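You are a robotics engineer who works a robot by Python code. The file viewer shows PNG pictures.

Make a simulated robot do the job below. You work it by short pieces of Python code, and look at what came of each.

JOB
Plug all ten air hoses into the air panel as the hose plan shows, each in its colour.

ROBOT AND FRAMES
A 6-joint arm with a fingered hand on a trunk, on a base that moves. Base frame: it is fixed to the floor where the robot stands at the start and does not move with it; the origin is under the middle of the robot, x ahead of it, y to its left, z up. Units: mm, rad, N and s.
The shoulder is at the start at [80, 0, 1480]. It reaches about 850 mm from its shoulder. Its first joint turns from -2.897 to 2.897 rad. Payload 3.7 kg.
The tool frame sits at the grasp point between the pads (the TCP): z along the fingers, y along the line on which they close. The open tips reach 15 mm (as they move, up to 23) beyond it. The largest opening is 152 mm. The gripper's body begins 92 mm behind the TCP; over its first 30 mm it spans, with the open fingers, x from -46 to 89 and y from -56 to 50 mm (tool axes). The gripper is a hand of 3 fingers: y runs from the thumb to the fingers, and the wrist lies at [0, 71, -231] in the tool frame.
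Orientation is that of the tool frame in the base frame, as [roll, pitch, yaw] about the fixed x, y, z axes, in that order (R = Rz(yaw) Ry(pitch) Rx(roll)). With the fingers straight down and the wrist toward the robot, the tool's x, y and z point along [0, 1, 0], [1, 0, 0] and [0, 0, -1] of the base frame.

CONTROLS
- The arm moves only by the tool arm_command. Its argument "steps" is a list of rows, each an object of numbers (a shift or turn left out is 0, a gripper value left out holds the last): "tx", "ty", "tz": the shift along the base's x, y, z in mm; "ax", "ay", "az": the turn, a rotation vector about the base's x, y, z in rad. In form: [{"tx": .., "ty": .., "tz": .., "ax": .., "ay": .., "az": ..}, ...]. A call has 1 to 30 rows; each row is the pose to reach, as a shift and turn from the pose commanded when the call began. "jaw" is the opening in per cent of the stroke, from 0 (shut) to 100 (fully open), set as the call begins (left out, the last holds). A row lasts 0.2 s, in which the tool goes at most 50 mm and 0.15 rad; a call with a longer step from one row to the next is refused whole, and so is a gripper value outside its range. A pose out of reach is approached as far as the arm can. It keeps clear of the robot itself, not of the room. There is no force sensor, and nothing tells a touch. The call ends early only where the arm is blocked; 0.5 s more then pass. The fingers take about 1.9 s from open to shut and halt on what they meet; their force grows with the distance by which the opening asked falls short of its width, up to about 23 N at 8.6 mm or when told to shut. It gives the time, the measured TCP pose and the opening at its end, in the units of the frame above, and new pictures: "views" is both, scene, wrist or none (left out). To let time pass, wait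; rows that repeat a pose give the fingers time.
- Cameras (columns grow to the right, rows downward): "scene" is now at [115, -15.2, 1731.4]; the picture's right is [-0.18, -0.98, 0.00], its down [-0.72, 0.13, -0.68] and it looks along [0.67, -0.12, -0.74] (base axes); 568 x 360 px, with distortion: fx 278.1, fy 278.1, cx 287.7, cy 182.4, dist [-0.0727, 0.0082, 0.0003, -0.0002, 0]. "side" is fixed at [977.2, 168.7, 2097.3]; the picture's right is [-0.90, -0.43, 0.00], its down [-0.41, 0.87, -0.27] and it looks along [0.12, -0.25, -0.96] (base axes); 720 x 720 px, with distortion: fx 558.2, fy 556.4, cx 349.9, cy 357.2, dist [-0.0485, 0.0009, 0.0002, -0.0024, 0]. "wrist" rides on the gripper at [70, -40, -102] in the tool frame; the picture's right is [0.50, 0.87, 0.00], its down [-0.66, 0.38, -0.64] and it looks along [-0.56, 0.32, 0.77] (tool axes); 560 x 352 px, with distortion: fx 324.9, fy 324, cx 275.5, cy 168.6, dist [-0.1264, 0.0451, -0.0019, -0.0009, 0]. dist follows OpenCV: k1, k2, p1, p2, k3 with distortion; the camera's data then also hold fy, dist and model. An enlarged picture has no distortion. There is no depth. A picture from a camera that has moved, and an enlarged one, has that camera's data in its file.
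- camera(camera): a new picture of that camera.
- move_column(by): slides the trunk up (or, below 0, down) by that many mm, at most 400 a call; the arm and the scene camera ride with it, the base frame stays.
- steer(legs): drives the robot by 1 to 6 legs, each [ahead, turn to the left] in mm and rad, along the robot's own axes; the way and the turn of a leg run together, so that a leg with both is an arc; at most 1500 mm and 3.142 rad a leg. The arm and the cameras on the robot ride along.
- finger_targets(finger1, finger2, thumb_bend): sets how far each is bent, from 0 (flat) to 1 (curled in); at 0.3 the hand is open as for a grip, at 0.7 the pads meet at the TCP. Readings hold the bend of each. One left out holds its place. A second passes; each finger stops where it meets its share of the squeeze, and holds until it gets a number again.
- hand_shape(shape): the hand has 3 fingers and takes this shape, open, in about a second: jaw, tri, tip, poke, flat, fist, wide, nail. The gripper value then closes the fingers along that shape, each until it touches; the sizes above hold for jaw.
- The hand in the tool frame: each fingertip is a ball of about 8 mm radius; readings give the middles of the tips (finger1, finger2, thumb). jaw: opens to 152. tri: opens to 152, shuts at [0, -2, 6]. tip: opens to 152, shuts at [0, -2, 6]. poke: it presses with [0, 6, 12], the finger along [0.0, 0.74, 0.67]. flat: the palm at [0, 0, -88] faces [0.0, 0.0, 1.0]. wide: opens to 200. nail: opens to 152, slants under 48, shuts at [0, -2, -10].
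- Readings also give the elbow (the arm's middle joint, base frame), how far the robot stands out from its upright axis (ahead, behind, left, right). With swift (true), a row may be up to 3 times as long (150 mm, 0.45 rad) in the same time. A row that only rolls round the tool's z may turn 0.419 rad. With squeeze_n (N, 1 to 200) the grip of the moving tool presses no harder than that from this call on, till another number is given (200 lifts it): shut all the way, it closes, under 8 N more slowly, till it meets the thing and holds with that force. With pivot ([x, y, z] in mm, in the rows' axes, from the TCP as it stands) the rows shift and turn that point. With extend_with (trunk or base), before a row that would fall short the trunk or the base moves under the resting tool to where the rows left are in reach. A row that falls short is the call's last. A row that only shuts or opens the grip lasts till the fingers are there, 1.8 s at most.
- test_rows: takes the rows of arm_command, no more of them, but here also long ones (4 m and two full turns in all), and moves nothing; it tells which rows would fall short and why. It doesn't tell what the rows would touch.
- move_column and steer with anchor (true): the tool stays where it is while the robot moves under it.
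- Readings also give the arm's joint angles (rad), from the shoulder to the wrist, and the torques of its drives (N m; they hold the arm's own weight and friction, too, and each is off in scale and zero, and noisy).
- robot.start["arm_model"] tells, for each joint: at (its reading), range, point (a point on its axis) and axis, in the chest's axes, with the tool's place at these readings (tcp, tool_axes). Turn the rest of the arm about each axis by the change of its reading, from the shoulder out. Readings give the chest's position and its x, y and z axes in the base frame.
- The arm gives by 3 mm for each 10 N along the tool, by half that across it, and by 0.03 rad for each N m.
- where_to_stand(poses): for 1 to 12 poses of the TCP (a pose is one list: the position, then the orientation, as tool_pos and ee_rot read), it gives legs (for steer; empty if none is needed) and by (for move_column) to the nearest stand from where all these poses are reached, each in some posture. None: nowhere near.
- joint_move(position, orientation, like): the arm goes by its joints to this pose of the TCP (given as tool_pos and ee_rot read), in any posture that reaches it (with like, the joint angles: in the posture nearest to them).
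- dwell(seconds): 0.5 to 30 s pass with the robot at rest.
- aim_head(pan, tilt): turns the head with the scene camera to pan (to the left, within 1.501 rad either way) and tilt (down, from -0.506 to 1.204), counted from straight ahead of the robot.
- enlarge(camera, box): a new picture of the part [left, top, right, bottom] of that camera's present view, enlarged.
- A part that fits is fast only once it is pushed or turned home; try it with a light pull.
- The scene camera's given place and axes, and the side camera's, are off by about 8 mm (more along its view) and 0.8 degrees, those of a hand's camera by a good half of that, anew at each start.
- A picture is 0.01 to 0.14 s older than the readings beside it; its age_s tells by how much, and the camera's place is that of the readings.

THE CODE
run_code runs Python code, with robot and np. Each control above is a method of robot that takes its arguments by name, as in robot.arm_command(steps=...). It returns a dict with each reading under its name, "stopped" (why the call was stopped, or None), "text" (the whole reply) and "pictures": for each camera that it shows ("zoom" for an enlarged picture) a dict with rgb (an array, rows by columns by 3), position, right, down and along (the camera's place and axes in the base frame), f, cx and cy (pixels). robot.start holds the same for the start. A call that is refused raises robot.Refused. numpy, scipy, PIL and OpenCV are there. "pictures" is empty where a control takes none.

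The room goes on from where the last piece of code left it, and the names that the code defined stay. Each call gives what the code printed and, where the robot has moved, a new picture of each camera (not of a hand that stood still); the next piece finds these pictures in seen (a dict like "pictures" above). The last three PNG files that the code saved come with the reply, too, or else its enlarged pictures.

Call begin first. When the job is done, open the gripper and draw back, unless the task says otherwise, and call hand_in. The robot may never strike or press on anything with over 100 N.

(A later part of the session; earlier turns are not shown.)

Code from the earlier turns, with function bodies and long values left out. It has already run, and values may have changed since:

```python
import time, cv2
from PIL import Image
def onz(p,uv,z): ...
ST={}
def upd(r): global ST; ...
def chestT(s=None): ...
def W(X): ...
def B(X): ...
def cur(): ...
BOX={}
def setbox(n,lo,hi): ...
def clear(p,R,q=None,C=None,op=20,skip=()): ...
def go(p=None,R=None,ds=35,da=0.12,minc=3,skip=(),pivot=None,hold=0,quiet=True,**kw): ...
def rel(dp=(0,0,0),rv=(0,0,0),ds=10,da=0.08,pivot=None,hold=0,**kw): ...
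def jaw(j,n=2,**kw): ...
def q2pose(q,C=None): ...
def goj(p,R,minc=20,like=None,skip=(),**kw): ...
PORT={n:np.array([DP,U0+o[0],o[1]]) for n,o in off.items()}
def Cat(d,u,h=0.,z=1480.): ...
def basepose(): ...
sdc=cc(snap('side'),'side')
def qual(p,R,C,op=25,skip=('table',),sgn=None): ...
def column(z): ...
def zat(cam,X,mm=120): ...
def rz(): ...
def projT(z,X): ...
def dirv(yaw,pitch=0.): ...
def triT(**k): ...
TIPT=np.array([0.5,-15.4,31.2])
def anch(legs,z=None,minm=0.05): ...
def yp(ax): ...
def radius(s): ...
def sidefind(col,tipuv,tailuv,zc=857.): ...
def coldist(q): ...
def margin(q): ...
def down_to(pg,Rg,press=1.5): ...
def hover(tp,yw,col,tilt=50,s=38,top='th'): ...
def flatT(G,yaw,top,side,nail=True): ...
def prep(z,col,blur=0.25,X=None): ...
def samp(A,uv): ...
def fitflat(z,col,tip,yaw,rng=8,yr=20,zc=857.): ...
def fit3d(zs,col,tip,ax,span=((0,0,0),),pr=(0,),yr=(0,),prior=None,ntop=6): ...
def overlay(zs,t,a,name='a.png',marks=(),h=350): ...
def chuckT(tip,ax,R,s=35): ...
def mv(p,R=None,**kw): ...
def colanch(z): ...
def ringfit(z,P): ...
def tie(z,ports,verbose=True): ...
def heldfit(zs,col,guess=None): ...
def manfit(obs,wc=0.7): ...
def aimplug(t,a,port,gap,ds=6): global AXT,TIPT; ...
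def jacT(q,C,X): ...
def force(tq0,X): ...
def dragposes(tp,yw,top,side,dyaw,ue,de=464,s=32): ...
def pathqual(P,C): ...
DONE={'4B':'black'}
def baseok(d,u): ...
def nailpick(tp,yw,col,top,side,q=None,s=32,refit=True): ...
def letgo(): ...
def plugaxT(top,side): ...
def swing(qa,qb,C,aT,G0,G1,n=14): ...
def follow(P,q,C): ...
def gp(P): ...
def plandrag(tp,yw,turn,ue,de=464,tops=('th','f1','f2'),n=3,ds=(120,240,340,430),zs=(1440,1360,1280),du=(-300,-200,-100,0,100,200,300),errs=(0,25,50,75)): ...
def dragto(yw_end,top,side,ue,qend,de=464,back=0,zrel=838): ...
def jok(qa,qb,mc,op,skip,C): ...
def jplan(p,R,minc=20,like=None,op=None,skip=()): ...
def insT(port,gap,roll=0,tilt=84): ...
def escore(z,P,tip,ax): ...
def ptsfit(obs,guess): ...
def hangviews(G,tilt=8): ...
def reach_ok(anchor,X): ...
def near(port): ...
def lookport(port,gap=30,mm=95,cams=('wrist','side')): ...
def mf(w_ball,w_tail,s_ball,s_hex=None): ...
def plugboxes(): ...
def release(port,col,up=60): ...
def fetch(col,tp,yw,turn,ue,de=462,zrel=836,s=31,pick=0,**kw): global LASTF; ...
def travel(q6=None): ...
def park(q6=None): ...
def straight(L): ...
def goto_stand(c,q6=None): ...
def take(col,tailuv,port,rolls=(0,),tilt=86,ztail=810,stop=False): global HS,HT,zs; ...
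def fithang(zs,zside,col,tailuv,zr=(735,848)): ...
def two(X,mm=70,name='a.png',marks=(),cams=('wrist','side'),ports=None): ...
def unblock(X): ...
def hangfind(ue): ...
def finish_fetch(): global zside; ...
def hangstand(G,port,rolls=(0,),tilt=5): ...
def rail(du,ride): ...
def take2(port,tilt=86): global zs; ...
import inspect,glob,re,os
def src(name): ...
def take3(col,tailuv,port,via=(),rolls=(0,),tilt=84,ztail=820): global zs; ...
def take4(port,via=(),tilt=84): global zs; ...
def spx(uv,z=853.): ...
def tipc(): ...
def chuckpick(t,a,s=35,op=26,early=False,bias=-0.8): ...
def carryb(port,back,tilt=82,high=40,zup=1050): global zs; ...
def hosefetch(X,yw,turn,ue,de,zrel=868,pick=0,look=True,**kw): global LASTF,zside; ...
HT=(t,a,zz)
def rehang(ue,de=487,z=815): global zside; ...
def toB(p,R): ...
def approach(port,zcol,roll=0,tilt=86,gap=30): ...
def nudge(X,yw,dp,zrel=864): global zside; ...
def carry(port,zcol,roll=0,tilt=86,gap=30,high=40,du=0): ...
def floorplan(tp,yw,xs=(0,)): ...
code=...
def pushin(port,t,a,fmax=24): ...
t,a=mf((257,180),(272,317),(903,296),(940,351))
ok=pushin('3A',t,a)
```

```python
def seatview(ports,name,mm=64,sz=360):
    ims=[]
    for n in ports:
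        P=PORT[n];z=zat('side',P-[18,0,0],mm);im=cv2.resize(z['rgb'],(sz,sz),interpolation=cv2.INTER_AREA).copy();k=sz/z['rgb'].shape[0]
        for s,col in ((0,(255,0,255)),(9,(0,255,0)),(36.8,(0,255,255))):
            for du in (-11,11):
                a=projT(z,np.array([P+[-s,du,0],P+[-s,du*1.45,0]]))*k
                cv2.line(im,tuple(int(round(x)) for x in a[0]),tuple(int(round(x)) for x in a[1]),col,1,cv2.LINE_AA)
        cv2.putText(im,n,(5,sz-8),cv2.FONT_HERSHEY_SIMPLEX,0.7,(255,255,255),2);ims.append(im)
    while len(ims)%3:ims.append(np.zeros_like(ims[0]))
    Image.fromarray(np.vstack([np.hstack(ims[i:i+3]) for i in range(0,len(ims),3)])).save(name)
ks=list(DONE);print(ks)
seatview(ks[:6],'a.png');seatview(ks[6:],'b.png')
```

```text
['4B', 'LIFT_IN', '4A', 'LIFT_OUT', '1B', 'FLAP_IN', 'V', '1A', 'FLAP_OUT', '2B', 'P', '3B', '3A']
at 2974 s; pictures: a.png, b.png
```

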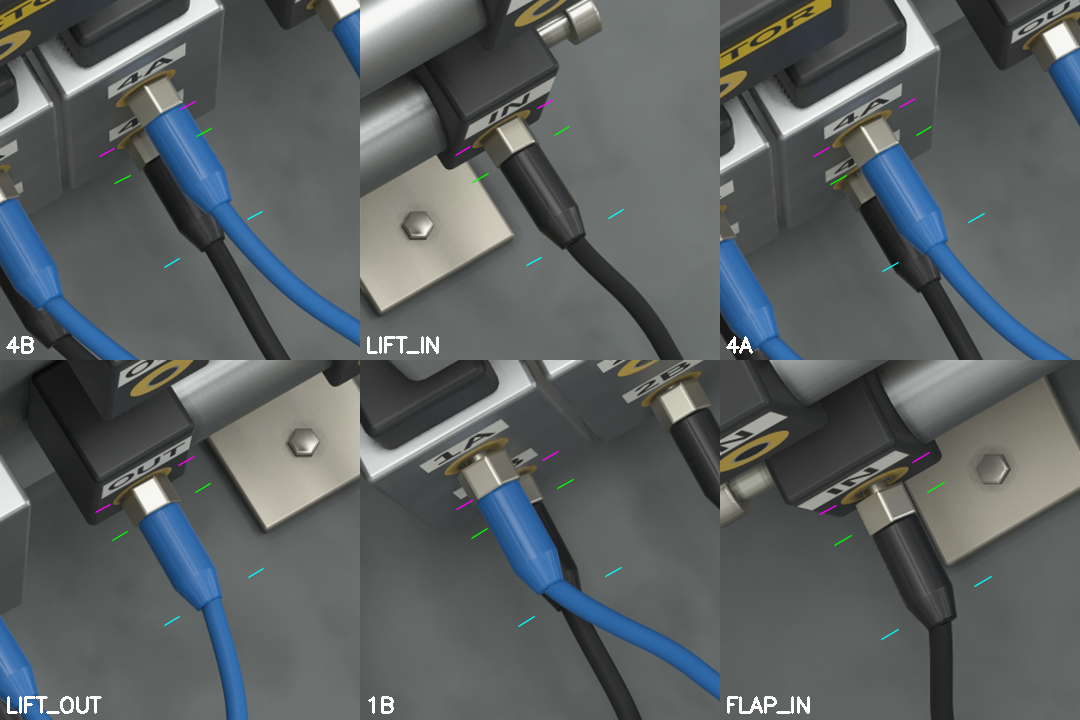

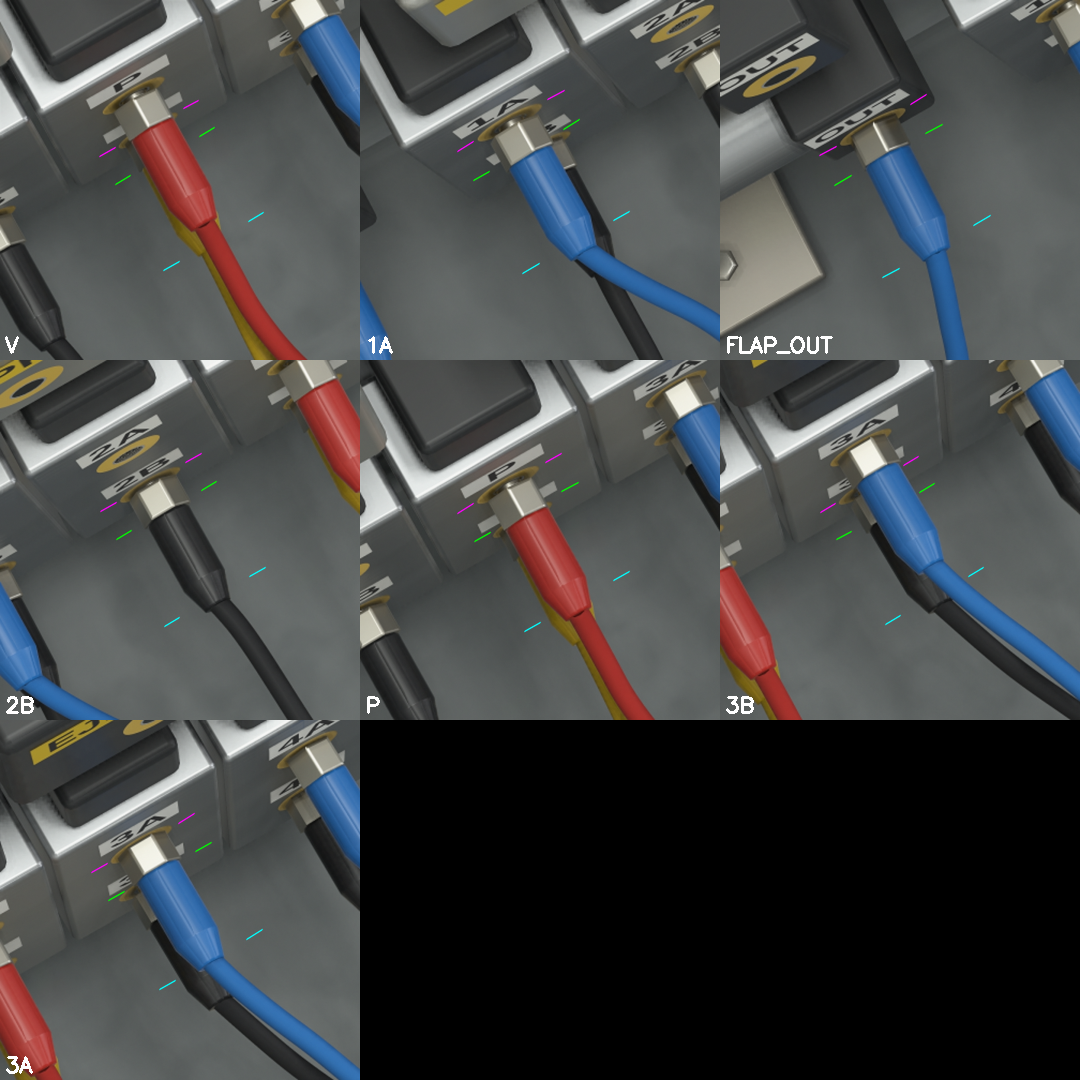

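```python
unblock(np.array([940,70,857.]))
tp,yw,sc=sidefind('blue',(543,309),(530,297));print(tp,yw,sc)
pl=plandrag(tp,yw,-80,235,de=477,ds=(340,400,460),du=(0,50,100,150,200,250),errs=(0,15,30),n=8)
```

```text
[902.403  57.776 857.   ] -165.07016642365062 0.88
(0.13, 'th', 1, -50, (460, 396, 0, 1440), 330)
(0.21, 'f1', 1, -50, (460, 346, 0, 1360), 330)
(0.17, 'f1', 1, -50, (400, 346, 0, 1360), 270)
(0.15, 'f1', 1, -50, (400, 396, 0, 1280), 270)
(0.07, 'f1', 1, -65, (460, 396, 0, 1360), 330)
(0.12, 'f1', 1, -50, (400, 346, 0, 1280), 270)
(0.12, 'f1', 1, -50, (460, 346, 0, 1440), 330)
(0.06, 'f1', 1, -50, (460, 396, 0, 1280), 330)
at 2974 s; pictures: 2313_zoom.png
```

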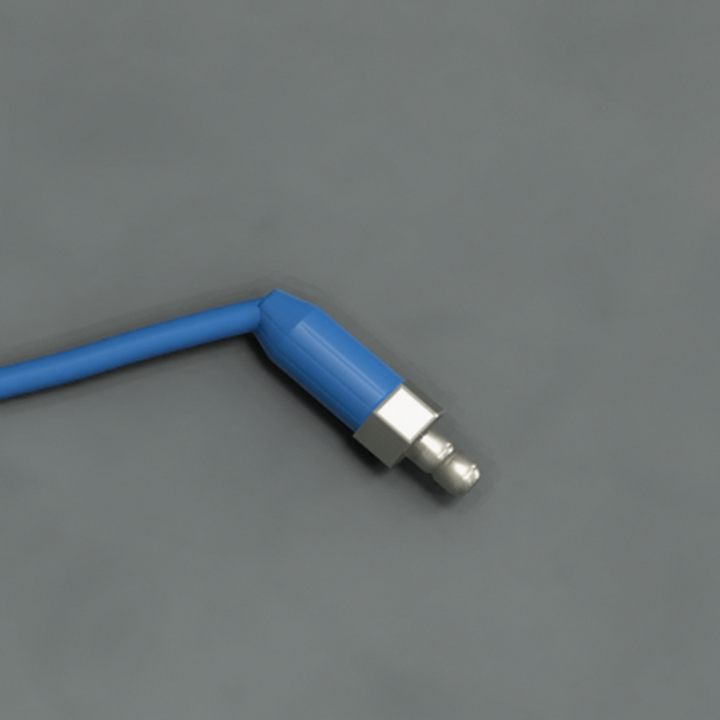

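```python
for ue in (200,240,270):
    print(ue);pl=plandrag(tp,yw,-80,ue,de=477,ds=(380,420,470),du=(220,260,300,340),zs=(1440,1380,1320),errs=(0,15),n=3)
```

```text
200
(0.13, 'th', 1, -65, (470, 429, 0, 1440), 340)
(0.17, 'f1', 1, -65, (470, 389, 0, 1380), 340)
(0.16, 'f1', 1, -65, (470, 429, 0, 1320), 340)
240
(0.13, 'f1', 1, -65, (470, 449, 0, 1320), 340)
(0.11, 'f1', 1, -65, (470, 409, 0, 1380), 340)
(0.07, 'f1', 1, -65, (420, 409, 0, 1320), 290)
270
at 2974 s; pictures: none, as the robot has not moved
```

```python
fetch('blue',tp,yw,-80,210,de=476,s=30,ds=(465,),du=(250,270,290),zs=(1380,1340),errs=(0,15),tops=('f1',))
```

```text
(0.18, 'f1', 1, -65, (465, 424, 0, 1340), 335)
(0.15, 'f1', 1, -65, (465, 404, 0, 1340), 335)
(0.13, 'f1', 1, -65, (465, 404, 0, 1380), 335)
base [ 196.  423. 1440.] 0.7
wrist fit [-1.4 -0.1  0. ] -3.6 0.83
tips [860.8 860.  861.4] [[17.0, -9.5], [13.3, -10.8], [17.1, -11.5]]
at edge [[17.0, -9.5], [13.3, -10.8], [15.5, -12.7]]
at 3048 s; pictures: scene, wrist, side, a.png, c.png
```

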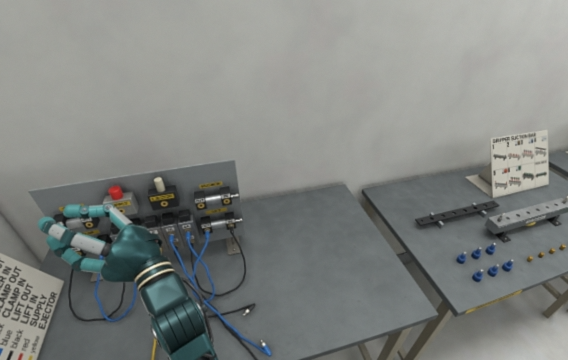

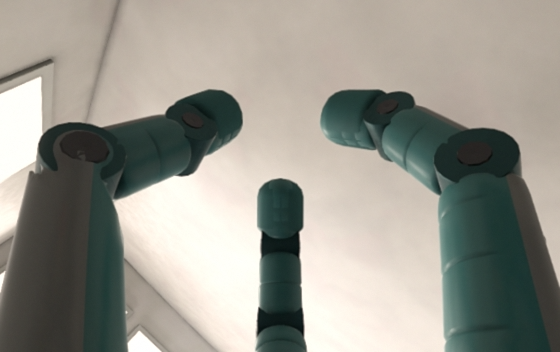

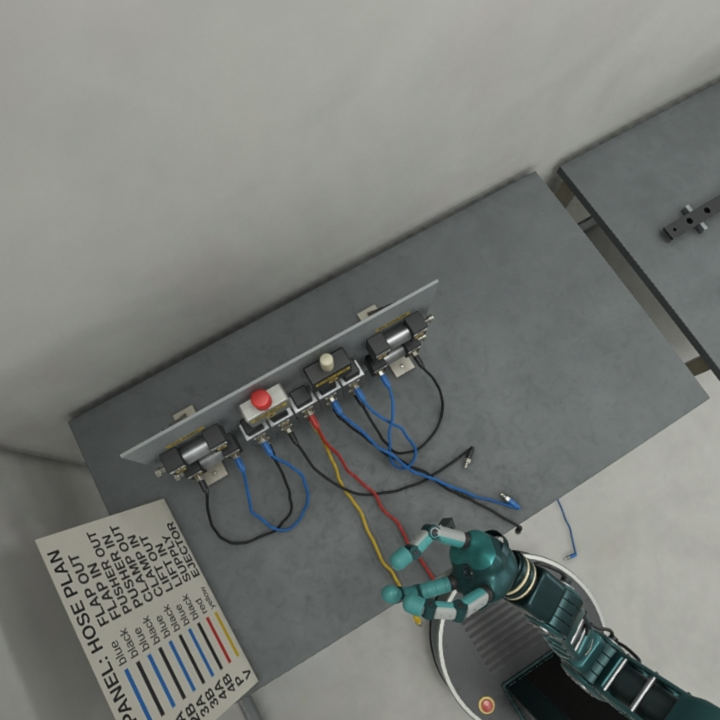

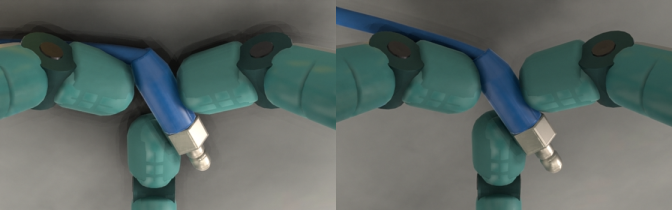

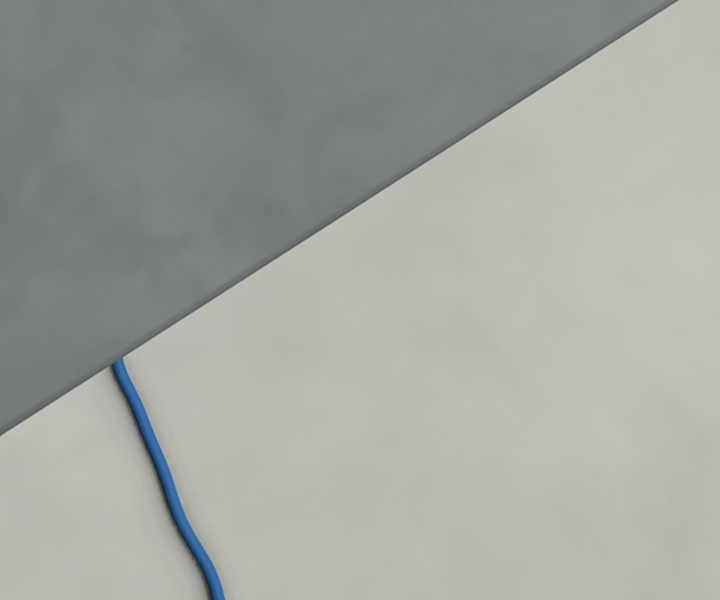

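```python
straight(-330);X=W(onz(sdc,(570,555),5));print(X,basepose());unblock(X)
z2=zat('side',X,300)
```

```text
[210.53   83.106   5.   ] (array([-195.32 ,  419.694, 1399.7  ]), np.float64(0.00890322511643103))
at 3051 s; pictures: scene, wrist, side, 2354_zoom.png
```

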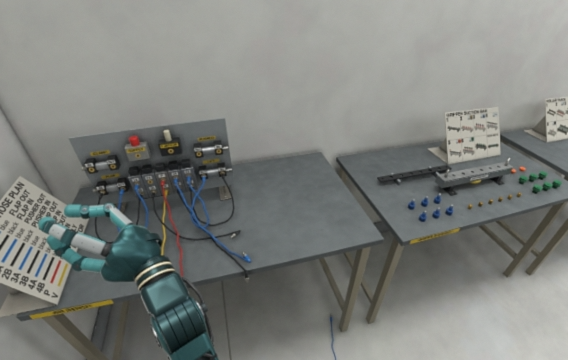

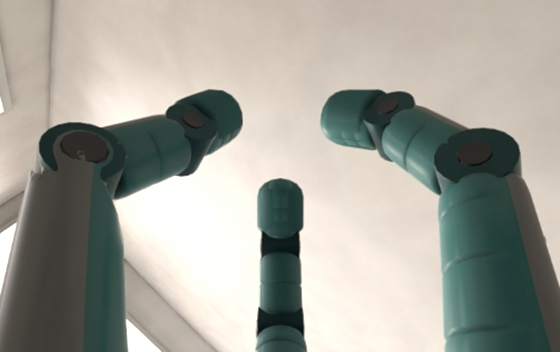

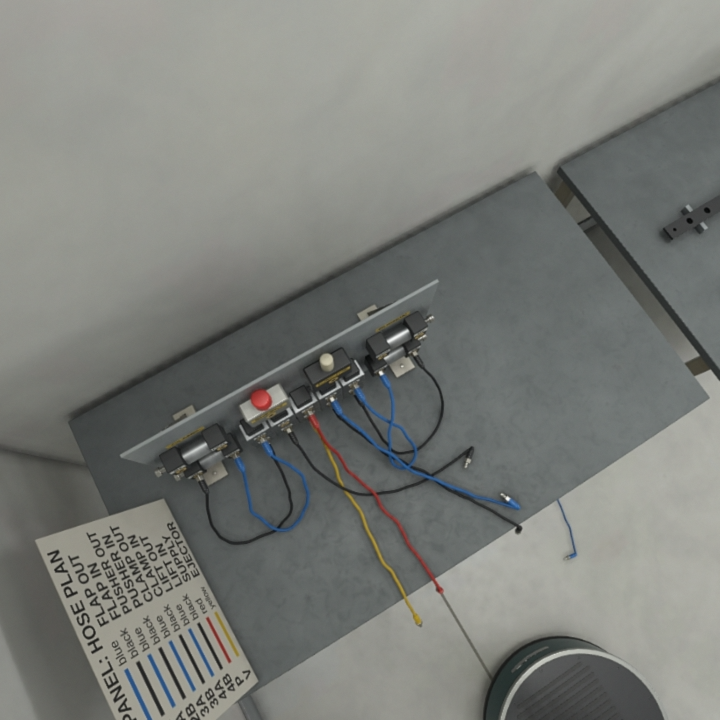

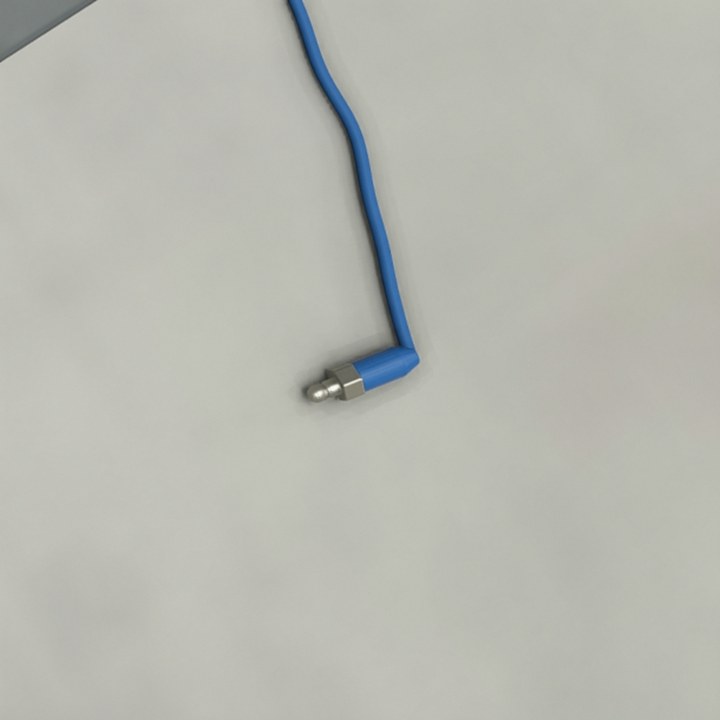

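```python
t0=W(onz(z2,(303,396),7));t1=W(onz(z2,(419,357),7));print(t0,t1)
zs2=zat('side',(t0+t1)/2,200);yw0=np.degrees(np.arctan2(*(t0-t1)[[1,0]]))
tp,yw,sc=fitflat(zs2,'blue',t0,yw0,rng=8,yr=15,zc=7.);print(tp,yw,sc)
G=tp-dirv(yw)*30;b,h=basepose();hd=np.arctan2(G[1]-b[1],G[0]-b[0]);D=np.hypot(*(G-b)[:2])
upd(robot.steer(legs=[[0,float(hd-h)]]));b,h=basepose();print(b,np.degrees(h),D);G[2]=8.8
for DD in (410,430,450):
  x=D-DD
  for top in ('th','f1','f2'):
    for side in (1,-1):
        pg,Rg=flatT(G,yw,top,side)
        for z in (706,728):
            m,q=qual(pg-[0,0,4],Rg,Cat(b[0]+x*np.cos(h),b[1]+x*np.sin(h),np.degrees(h),z))
            if m>0.05:print(DD,top,side,z,round(m,2),np.round(q,2))
```

```text
[211.998 113.974   7.   ] [199.479  60.708   7.   ]
[211.355 112.018   7.   ] 78.5206944127483 0.77
[-192.742  420.341 1399.7  ] -39.84240536941094 523.6257866913794
410 th -1 706 0.4 [ 0.15  0.02  0.    1.12  0.67 -0.67  2.06]
410 th -1 728 0.3 [ 0.15  0.07  0.    0.96  0.78 -0.58  1.93]
410 f1 1 706 0.39 [-0.13  0.05  0.    1.09 -0.69 -0.68 -2.02]
410 f1 1 728 0.28 [-0.13  0.1   0.    0.92 -0.8  -0.6  -1.88]
410 f2 1 706 0.18 [ 0.22  0.29  0.    0.75  0.72 -1.28  1.08]
410 f2 -1 706 0.2 [-0.19  0.27  0.    0.78 -0.71 -1.31 -1.07]
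430 th -1 706 0.36 [ 0.14  0.09  0.    1.04  0.68 -0.65  2.06]
430 th -1 728 0.25 [ 0.14  0.14  0.    0.86  0.8  -0.56  1.91]
430 f1 1 706 0.33 [-0.12  0.11  0.    1.01 -0.7  -0.66 -2.01]
430 f1 1 728 0.22 [-0.12  0.18  0.    0.81 -0.83 -0.57 -1.85]
430 f2 1 706 0.07 [ 0.21  0.39  0.    0.56  0.74 -1.22  1.03]
430 f2 -1 706 0.1 [-0.18  0.37  0.    0.62 -0.72 -1.25 -1.03]
450 th -1 706 0.3 [ 0.13  0.15  0.    0.95  0.7  -0.63  2.04]
450 th -1 728 0.17 [ 0.13  0.22  0.    0.74  0.85 -0.53  1.86]
450 f1 1 706 0.27 [-0.11  0.19  0.    0.91 -0.73 -0.64 -1.98]
450 f1 1 728 0.14 [-0.11  0.26  0.    0.68 -0.89 -0.53 -1.79]
at 3053 s; pictures: scene, wrist, side, 2356_zoom.png
```

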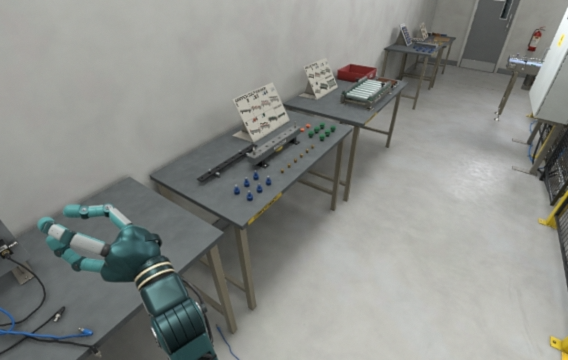

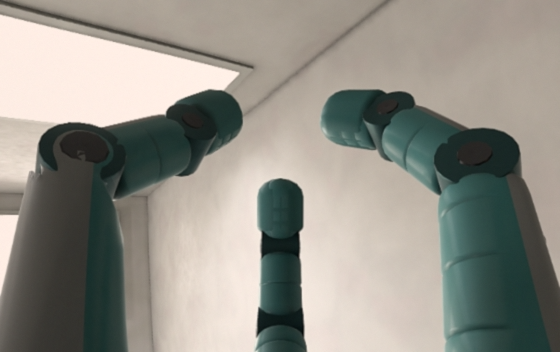

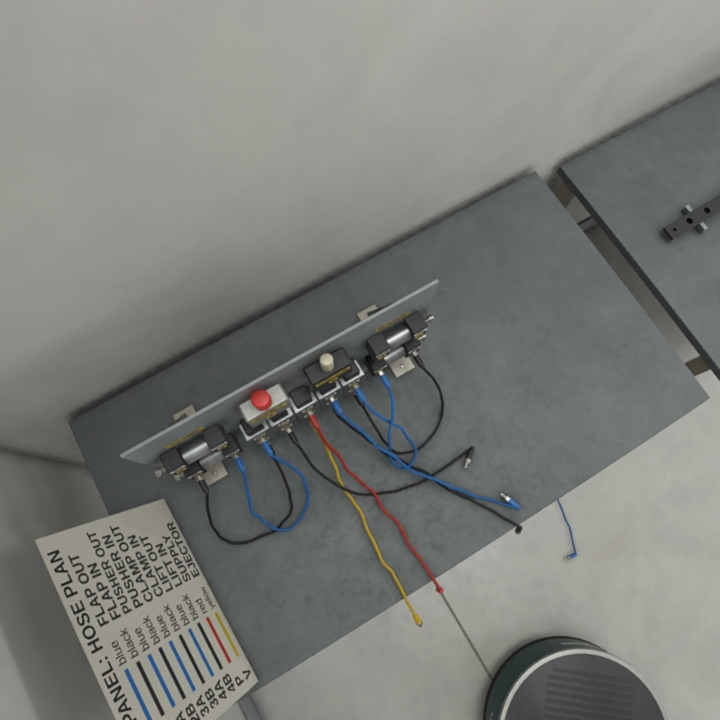

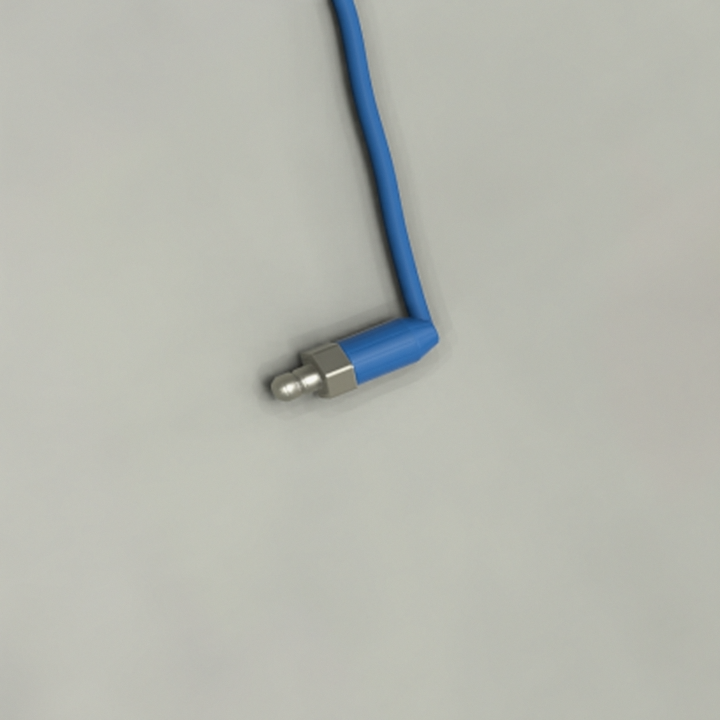

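```python
upd(robot.hand_shape(shape='nail'));jaw(22,n=2,squeeze_n=200)
top,side='th',-1;G=tp-dirv(yw)*30;G[2]=8.8
b,h=basepose();x=D-444;pg,Rg=flatT(G,yw,top,side);C=Cat(b[0]+x*np.cos(h),b[1]+x*np.sin(h),np.degrees(h),728);m,qf=qual(pg+[0,0,120],Rg,C);print(m,qf)
goj(*q2pose(qf),like=qf);straight(x)
setbox('floor',np.array([-3000,-3000,-200.]),np.array([3000,3000,0.]));okk=True
for z in (1380,1300,1060,760,728):
    C2=Cat(*basepose()[0][:2],np.degrees(basepose()[1]),z);q=np.array(ST['joint angles']);c=clear(*q2pose(q,C2),q,C2,33);print(z,c)
    if c[0]<60:okk=False
del BOX['floor']
if okk:
    for z in (1060,728):column(z)
    zw=zat('wrist',G,160);t2,y2,sc=fitflat(zw,'blue',tp,yw,rng=10,yr=15,zc=7.);print(t2,y2,sc)
    if sc>0.6:tp,yw=t2,y2
    G=tp-dirv(yw)*30;G[2]=8.8;pg,Rg=flatT(G,yw,top,side)
    for x in (0,-12,-12):
        if x:straight(x)
        dp=B(pg-[0,0,4])-np.array(ST['tool_pos'])
        tr=robot.test_rows(steps=[dict(tx=dp[0]*k,ty=dp[1]*k,tz=dp[2]*k) for k in (0.3,0.6,0.8,1)])['text'];print(tr[:120],qual(pg-[0,0,4],Rg,chestT()))
        if 'would fall short' not in tr:
            print(nailpick(tp,yw,'blue',top,side,np.array(ST['joint angles']),s=30));break
```

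```text
0.45 [ 0.133  0.009  0.     1.552  0.46  -1.014  2.378]
1380 (270.8, 'table', 24)
1300 (280.4, 'table', 27)
1060 (366.3, 'table', 27)
760 (136.1, 'floor', 0)
728 (104.1, 'floor', 0)
[217.002 110.193   7.   ] 78.12794160336587 0.7
every row is in reach
fingertips at the last pose, as now bent (base frame): [[194.0, -53.0, 4.0], [225.0, -22.0, 4.0],  (np.float64(0.16742789947323597), array([ 0.116,  0.225,  0.   ,  0.729,  0.853, -0.508,  1.868]))
wrist fit [-1.7  1.1  0. ] 1.6 0.81
tips [7.8 8.  7.2] [[14.9, -10.7], [14.8, -9.7], [18.2, -9.3]]
True
at 3088 s; pictures: scene, wrist, side, a.png
```

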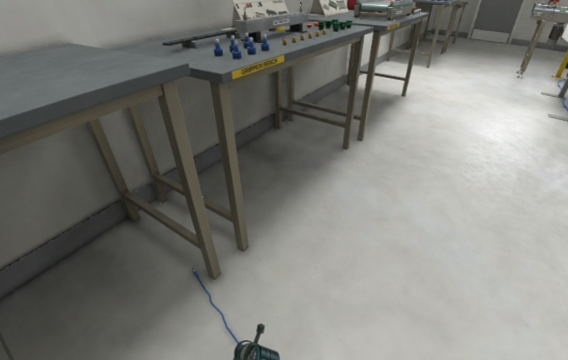

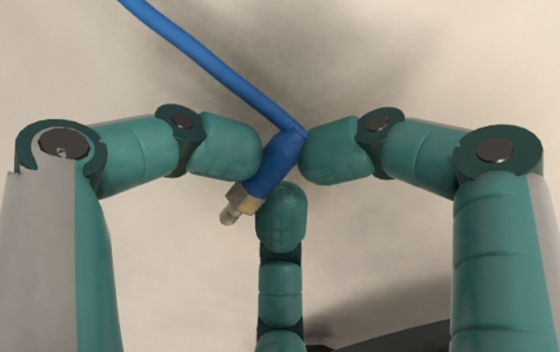

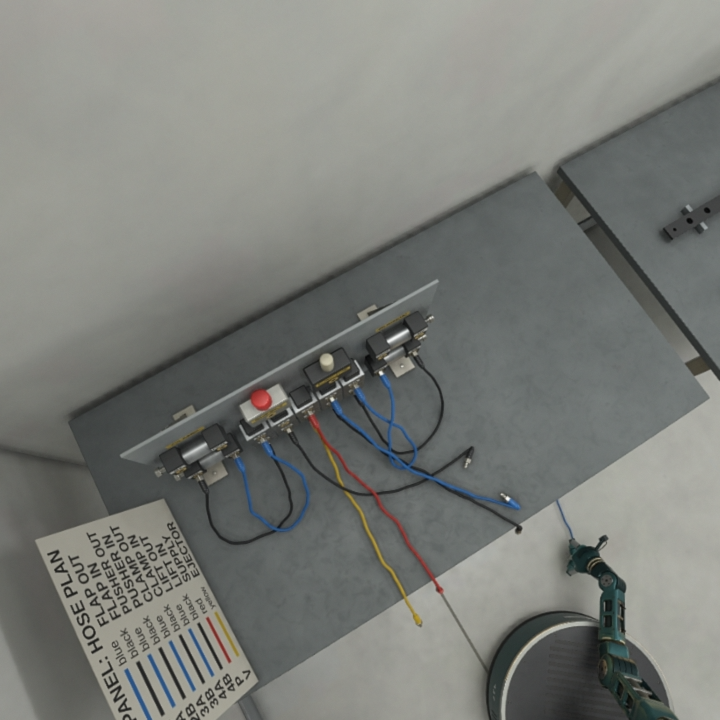

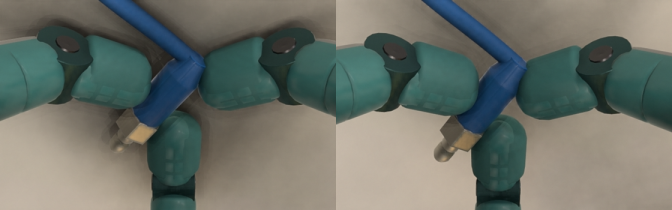

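```python
rel([0,0,90],ds=10);jaw(0,n=1,squeeze_n=10);column(1090);column(1440);print(rz(),cur()[0])
rel([0,0,935-cur()[0][2]],ds=12)
b,h=basepose();straight((b[1]-240)/abs(np.sin(h)));b,h=basepose();upd(robot.steer(legs=[[0,float(-h)]]));b,h=basepose();print(b,np.degrees(h),cur()[0],rz(),ST['joint angles'])
for yy in (120,105,95,85):
    print(yy,[(round(float(m),2),None if qq is None else round(float(qq[6]),1)) for m,qq in (qual(*flatT(np.array([b[0]+485*np.cos(h),b[1]+485*np.sin(h)-10,zz_]),yy,top,side),chestT()) for zz_ in (866,935))])
```

```text
[[15.2, -10.6], [14.6, -10.8], [16.8, -10.7]] [205.809  82.599 836.7  ]
[  18.865  242.527 1439.7  ] 0.3607293970585602 [462.491 242.26  937.4  ] [[15.0, -11.0], [13.7, -10.6], [16.8, -10.7]] [0.119, 0.042, 0.0, 1.923, 0.386, -1.382, 2.571]
120 [(0.45, 2.4), (0.45, 2.5)]
105 [(0.27, 2.7), (0.2, 2.8)]
95 [(0.02, 3.0), (-1.0, None)]
85 [(-1.0, None), (-1.0, None)]
at 3110 s; pictures: scene, wrist, side
```

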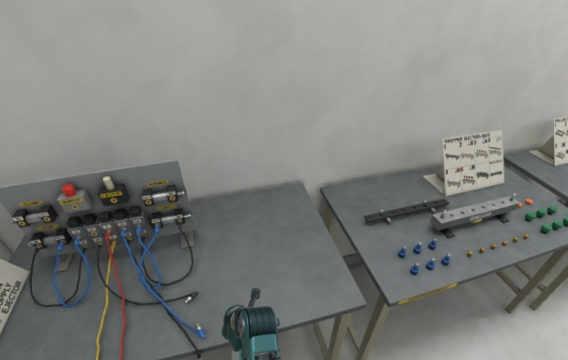

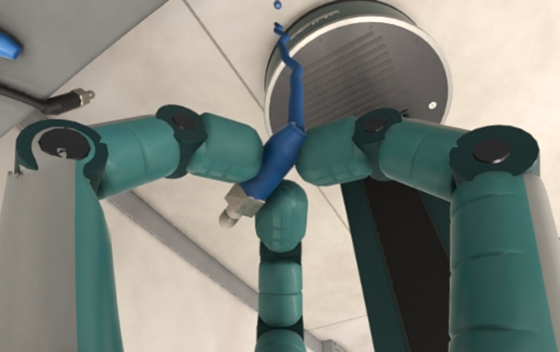

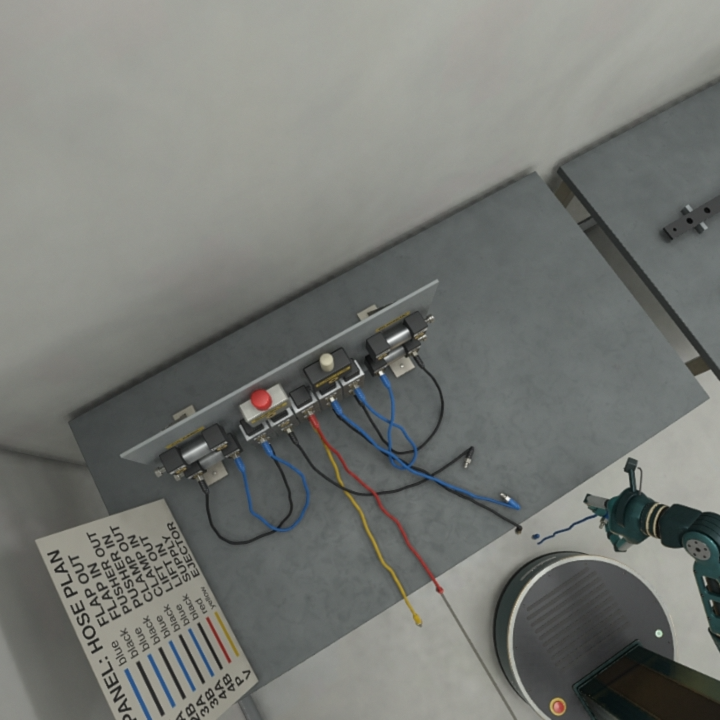

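```python
b,h=basepose();go(*flatT(np.array([b[0]+485,235,930.]),106,top,side),ds=12,da=0.07);print(rz(),ST['joint angles'])
q=np.array(ST['joint angles']);x=440-b[0];C2=Cat(b[0]+x*np.cos(h),b[1]+x*np.sin(h),np.degrees(h),b[2]);print(q2pose(q,C2)[0],clear(*q2pose(q,C2),q,C2,20,skip=('table',)))
straight(160);straight(160);print(rz());rel([0,0,-30],ds=10);straight(925-cur()[0][0]);p,R=cur();go([p[0],p[1],862],R,ds=8,skip=('table',));print(cur()[0],rz(),basepose())
z=zat('side',np.array([490,220,820.]),260)
```

```text
[[15.0, -11.0], [13.7, -10.6], [16.8, -10.7]] [0.093, 0.119, 0.0, 1.765, 0.25, -1.23, 2.77]
[921.76  236.615 921.882] (92.3, 'parts', 27)
[[11.5, -11.0], [10.8, -12.5], [18.6, -9.1]]
[924.309 234.456 862.   ] [[11.5, -11.0], [10.8, -12.5], [18.6, -9.1]] (array([ 443.017,  243.273, 1439.4  ]), np.float64(0.0037720709315949355))
at 3124 s; pictures: scene, wrist, side, 2402_zoom.png
```

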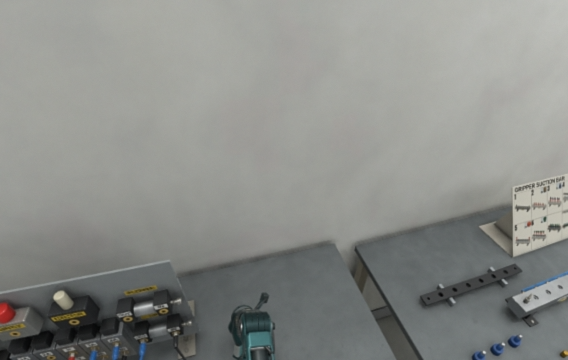

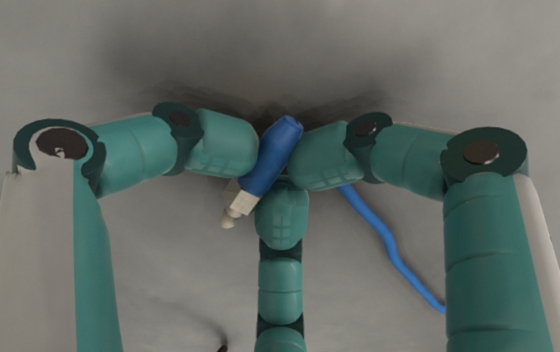

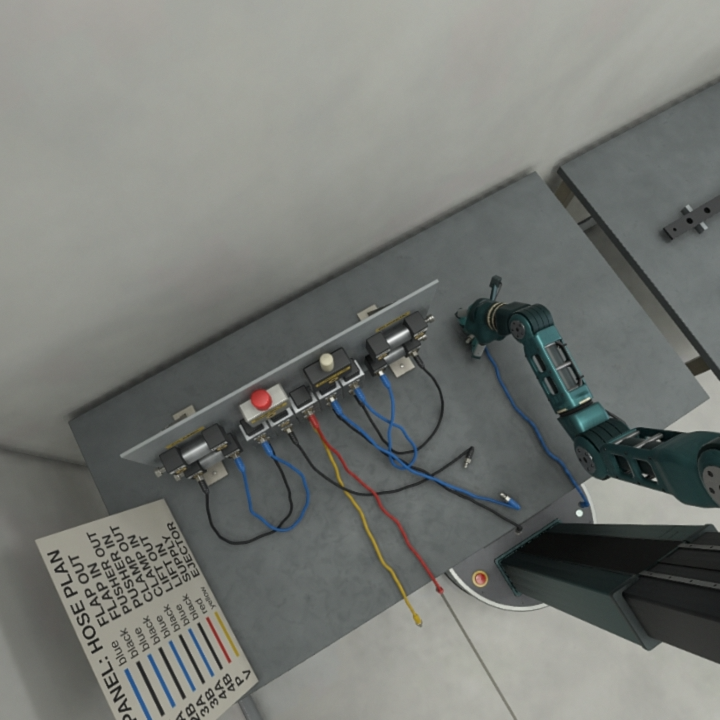

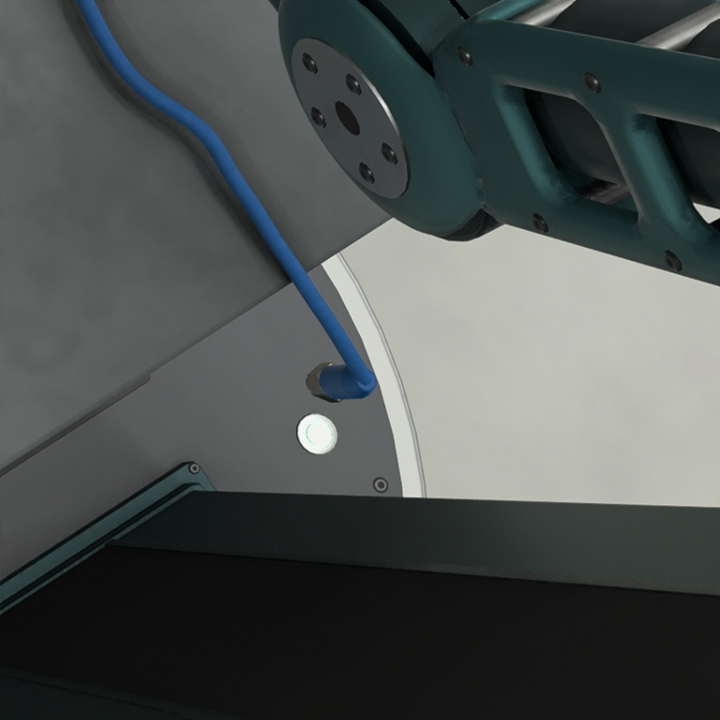

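```python
rel([4,0,-4],ds=4);jaw(12,n=3,squeeze_n=200);jaw(17,n=3);jaw(22,n=3);rel([0,0,25],ds=5);rel([0,0,50],ds=12);upd(robot.hand_shape(shape='jaw'));jaw(24,n=2);park(-1.5);straight(-308);zside=hangfind(220)
```

```text
at 3149 s; pictures: scene, wrist, side, c.png
```

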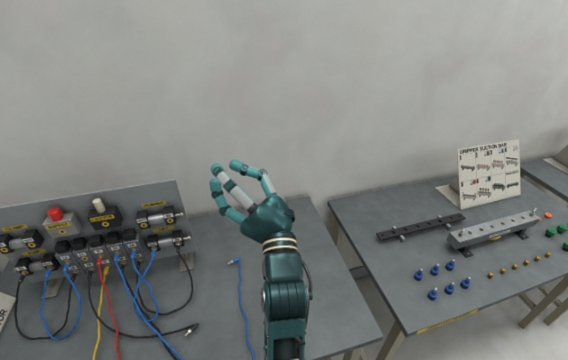

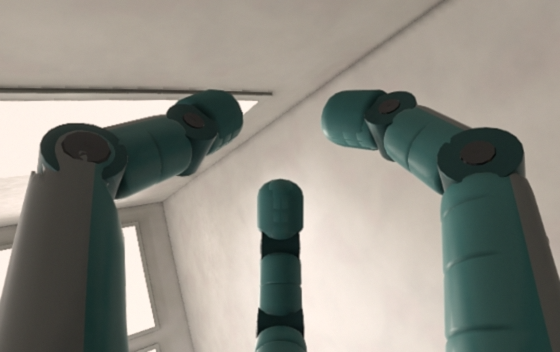

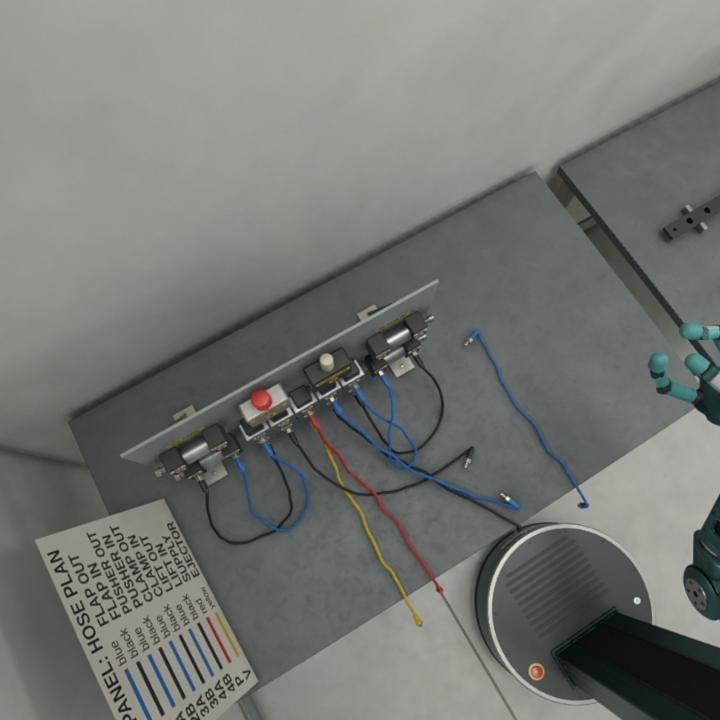

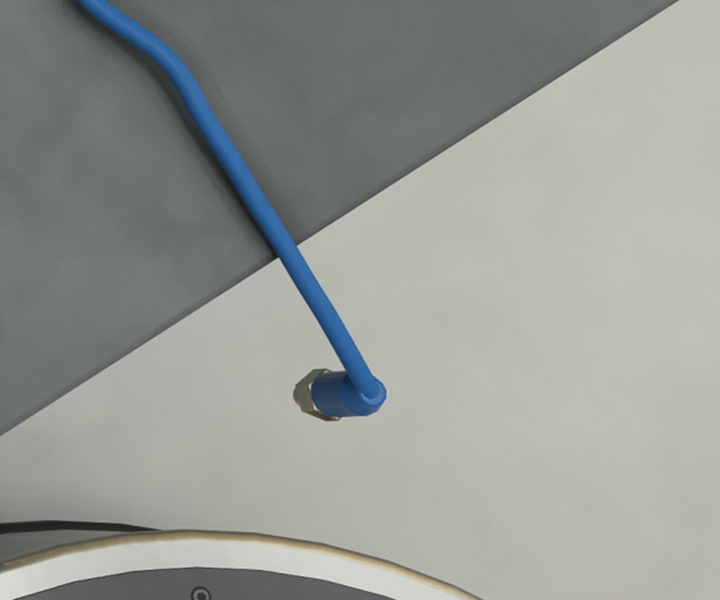

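```python
APPOFF=np.array([0,0,25.]);PULL=200
take3('blue',(371,392),'2A',tilt=82,ztail=828)
```

```text
(0.2, 0.4, (170, 376, 0, 1440), 1240, 0, 0)
base [ 167.  375. 1439.] 2.0
hang tip [484.5 230.6 789.7] dir [ 45.8 -88. ] [0.54 0.66 0.55]
check the fit
tilt -1 misalign 0
 grip [[14.3, 4.4], [11.5, 5.6], [8.3, 5.0]] [1.5 3.3] 11.6
 grip [[12.0, 5.1], [12.6, 5.4], [8.5, 5.6]] [-0.3  2.8] 11.3
MISSED
at 3185 s; pictures: scene, wrist, side, c.png
```

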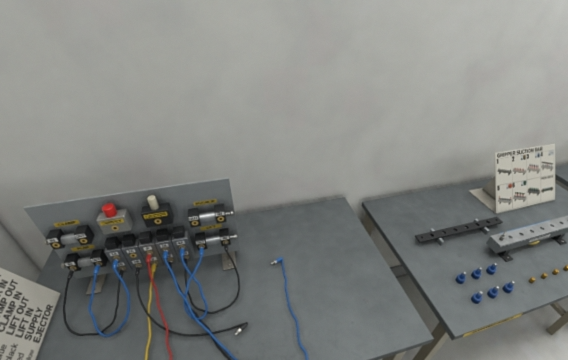

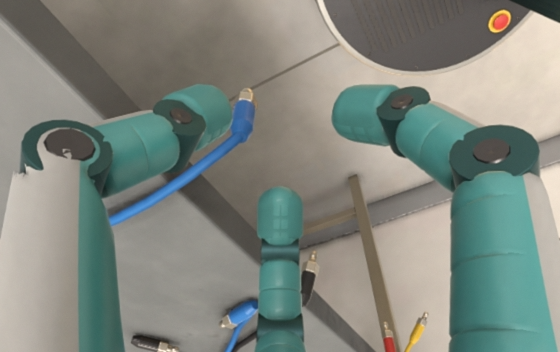

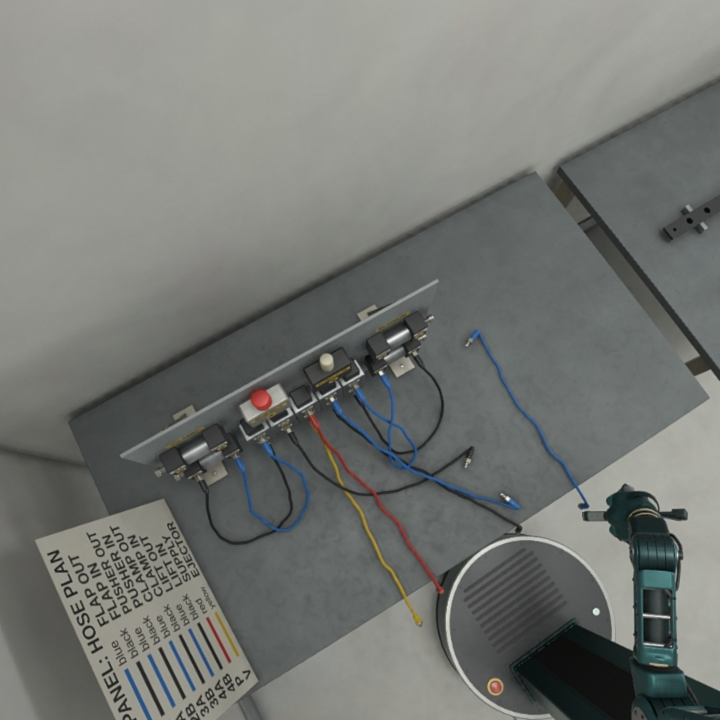

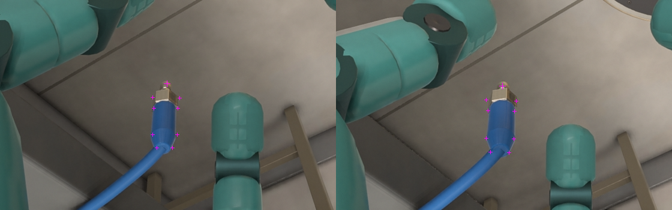

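```python
chuckpick.__defaults__=(35,26,False,-2.0);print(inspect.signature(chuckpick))
X=HT[0]-HT[1]*50.5;zside=zat('side',X,200);print(projT(zside,X[None]))
Image.fromarray(zside['rgb']).save('a.png')
```

```text
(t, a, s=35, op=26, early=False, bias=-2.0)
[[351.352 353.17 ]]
at 3185 s; pictures: a.png
```

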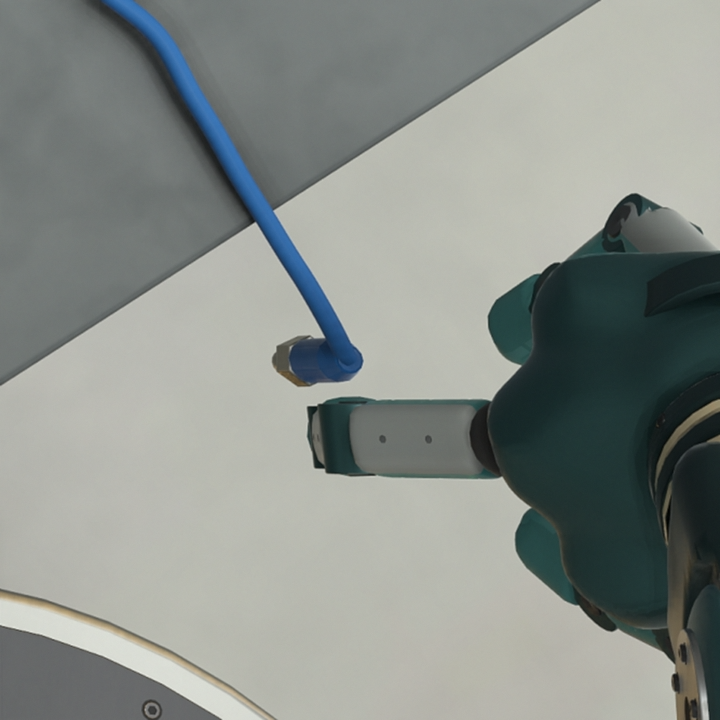

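```python
G=HT[0]-HT[1]*35;rel([-15,-15,5],ds=10);zz=hangviews(G);t,a=fithang(zz,zside,'blue',(347,358));HT=(t,a,zz)
if sum(fit3d.last)>0.75: take4('2A',(),82)
```

```text
hang tip [482.8 231.3 787.1] dir [ 68.4 -88. ] [0.68 0.61 0.53]
tilt -1 misalign 0
 grip [[11.5, 6.3], [10.5, 5.9], [11.5, 5.2]] [ 0.5 -0.3] 11.2
[[11.7, 5.1], [10.5, 5.9], [11.5, 5.2]] 9.8
[[11.7, 5.1], [10.7, 4.9], [12.9, 5.5]] [-0.569  0.651  0.     1.375  0.077 -0.895  1.171]
wrist [('2A', np.float64(1.0))] [-0.3 -1.4  0.8]
side [('2A', np.float64(0.89))] [-0.2  0.5 -0. ]
at 3224 s; pictures: scene, wrist, side, b.png, a.png
```

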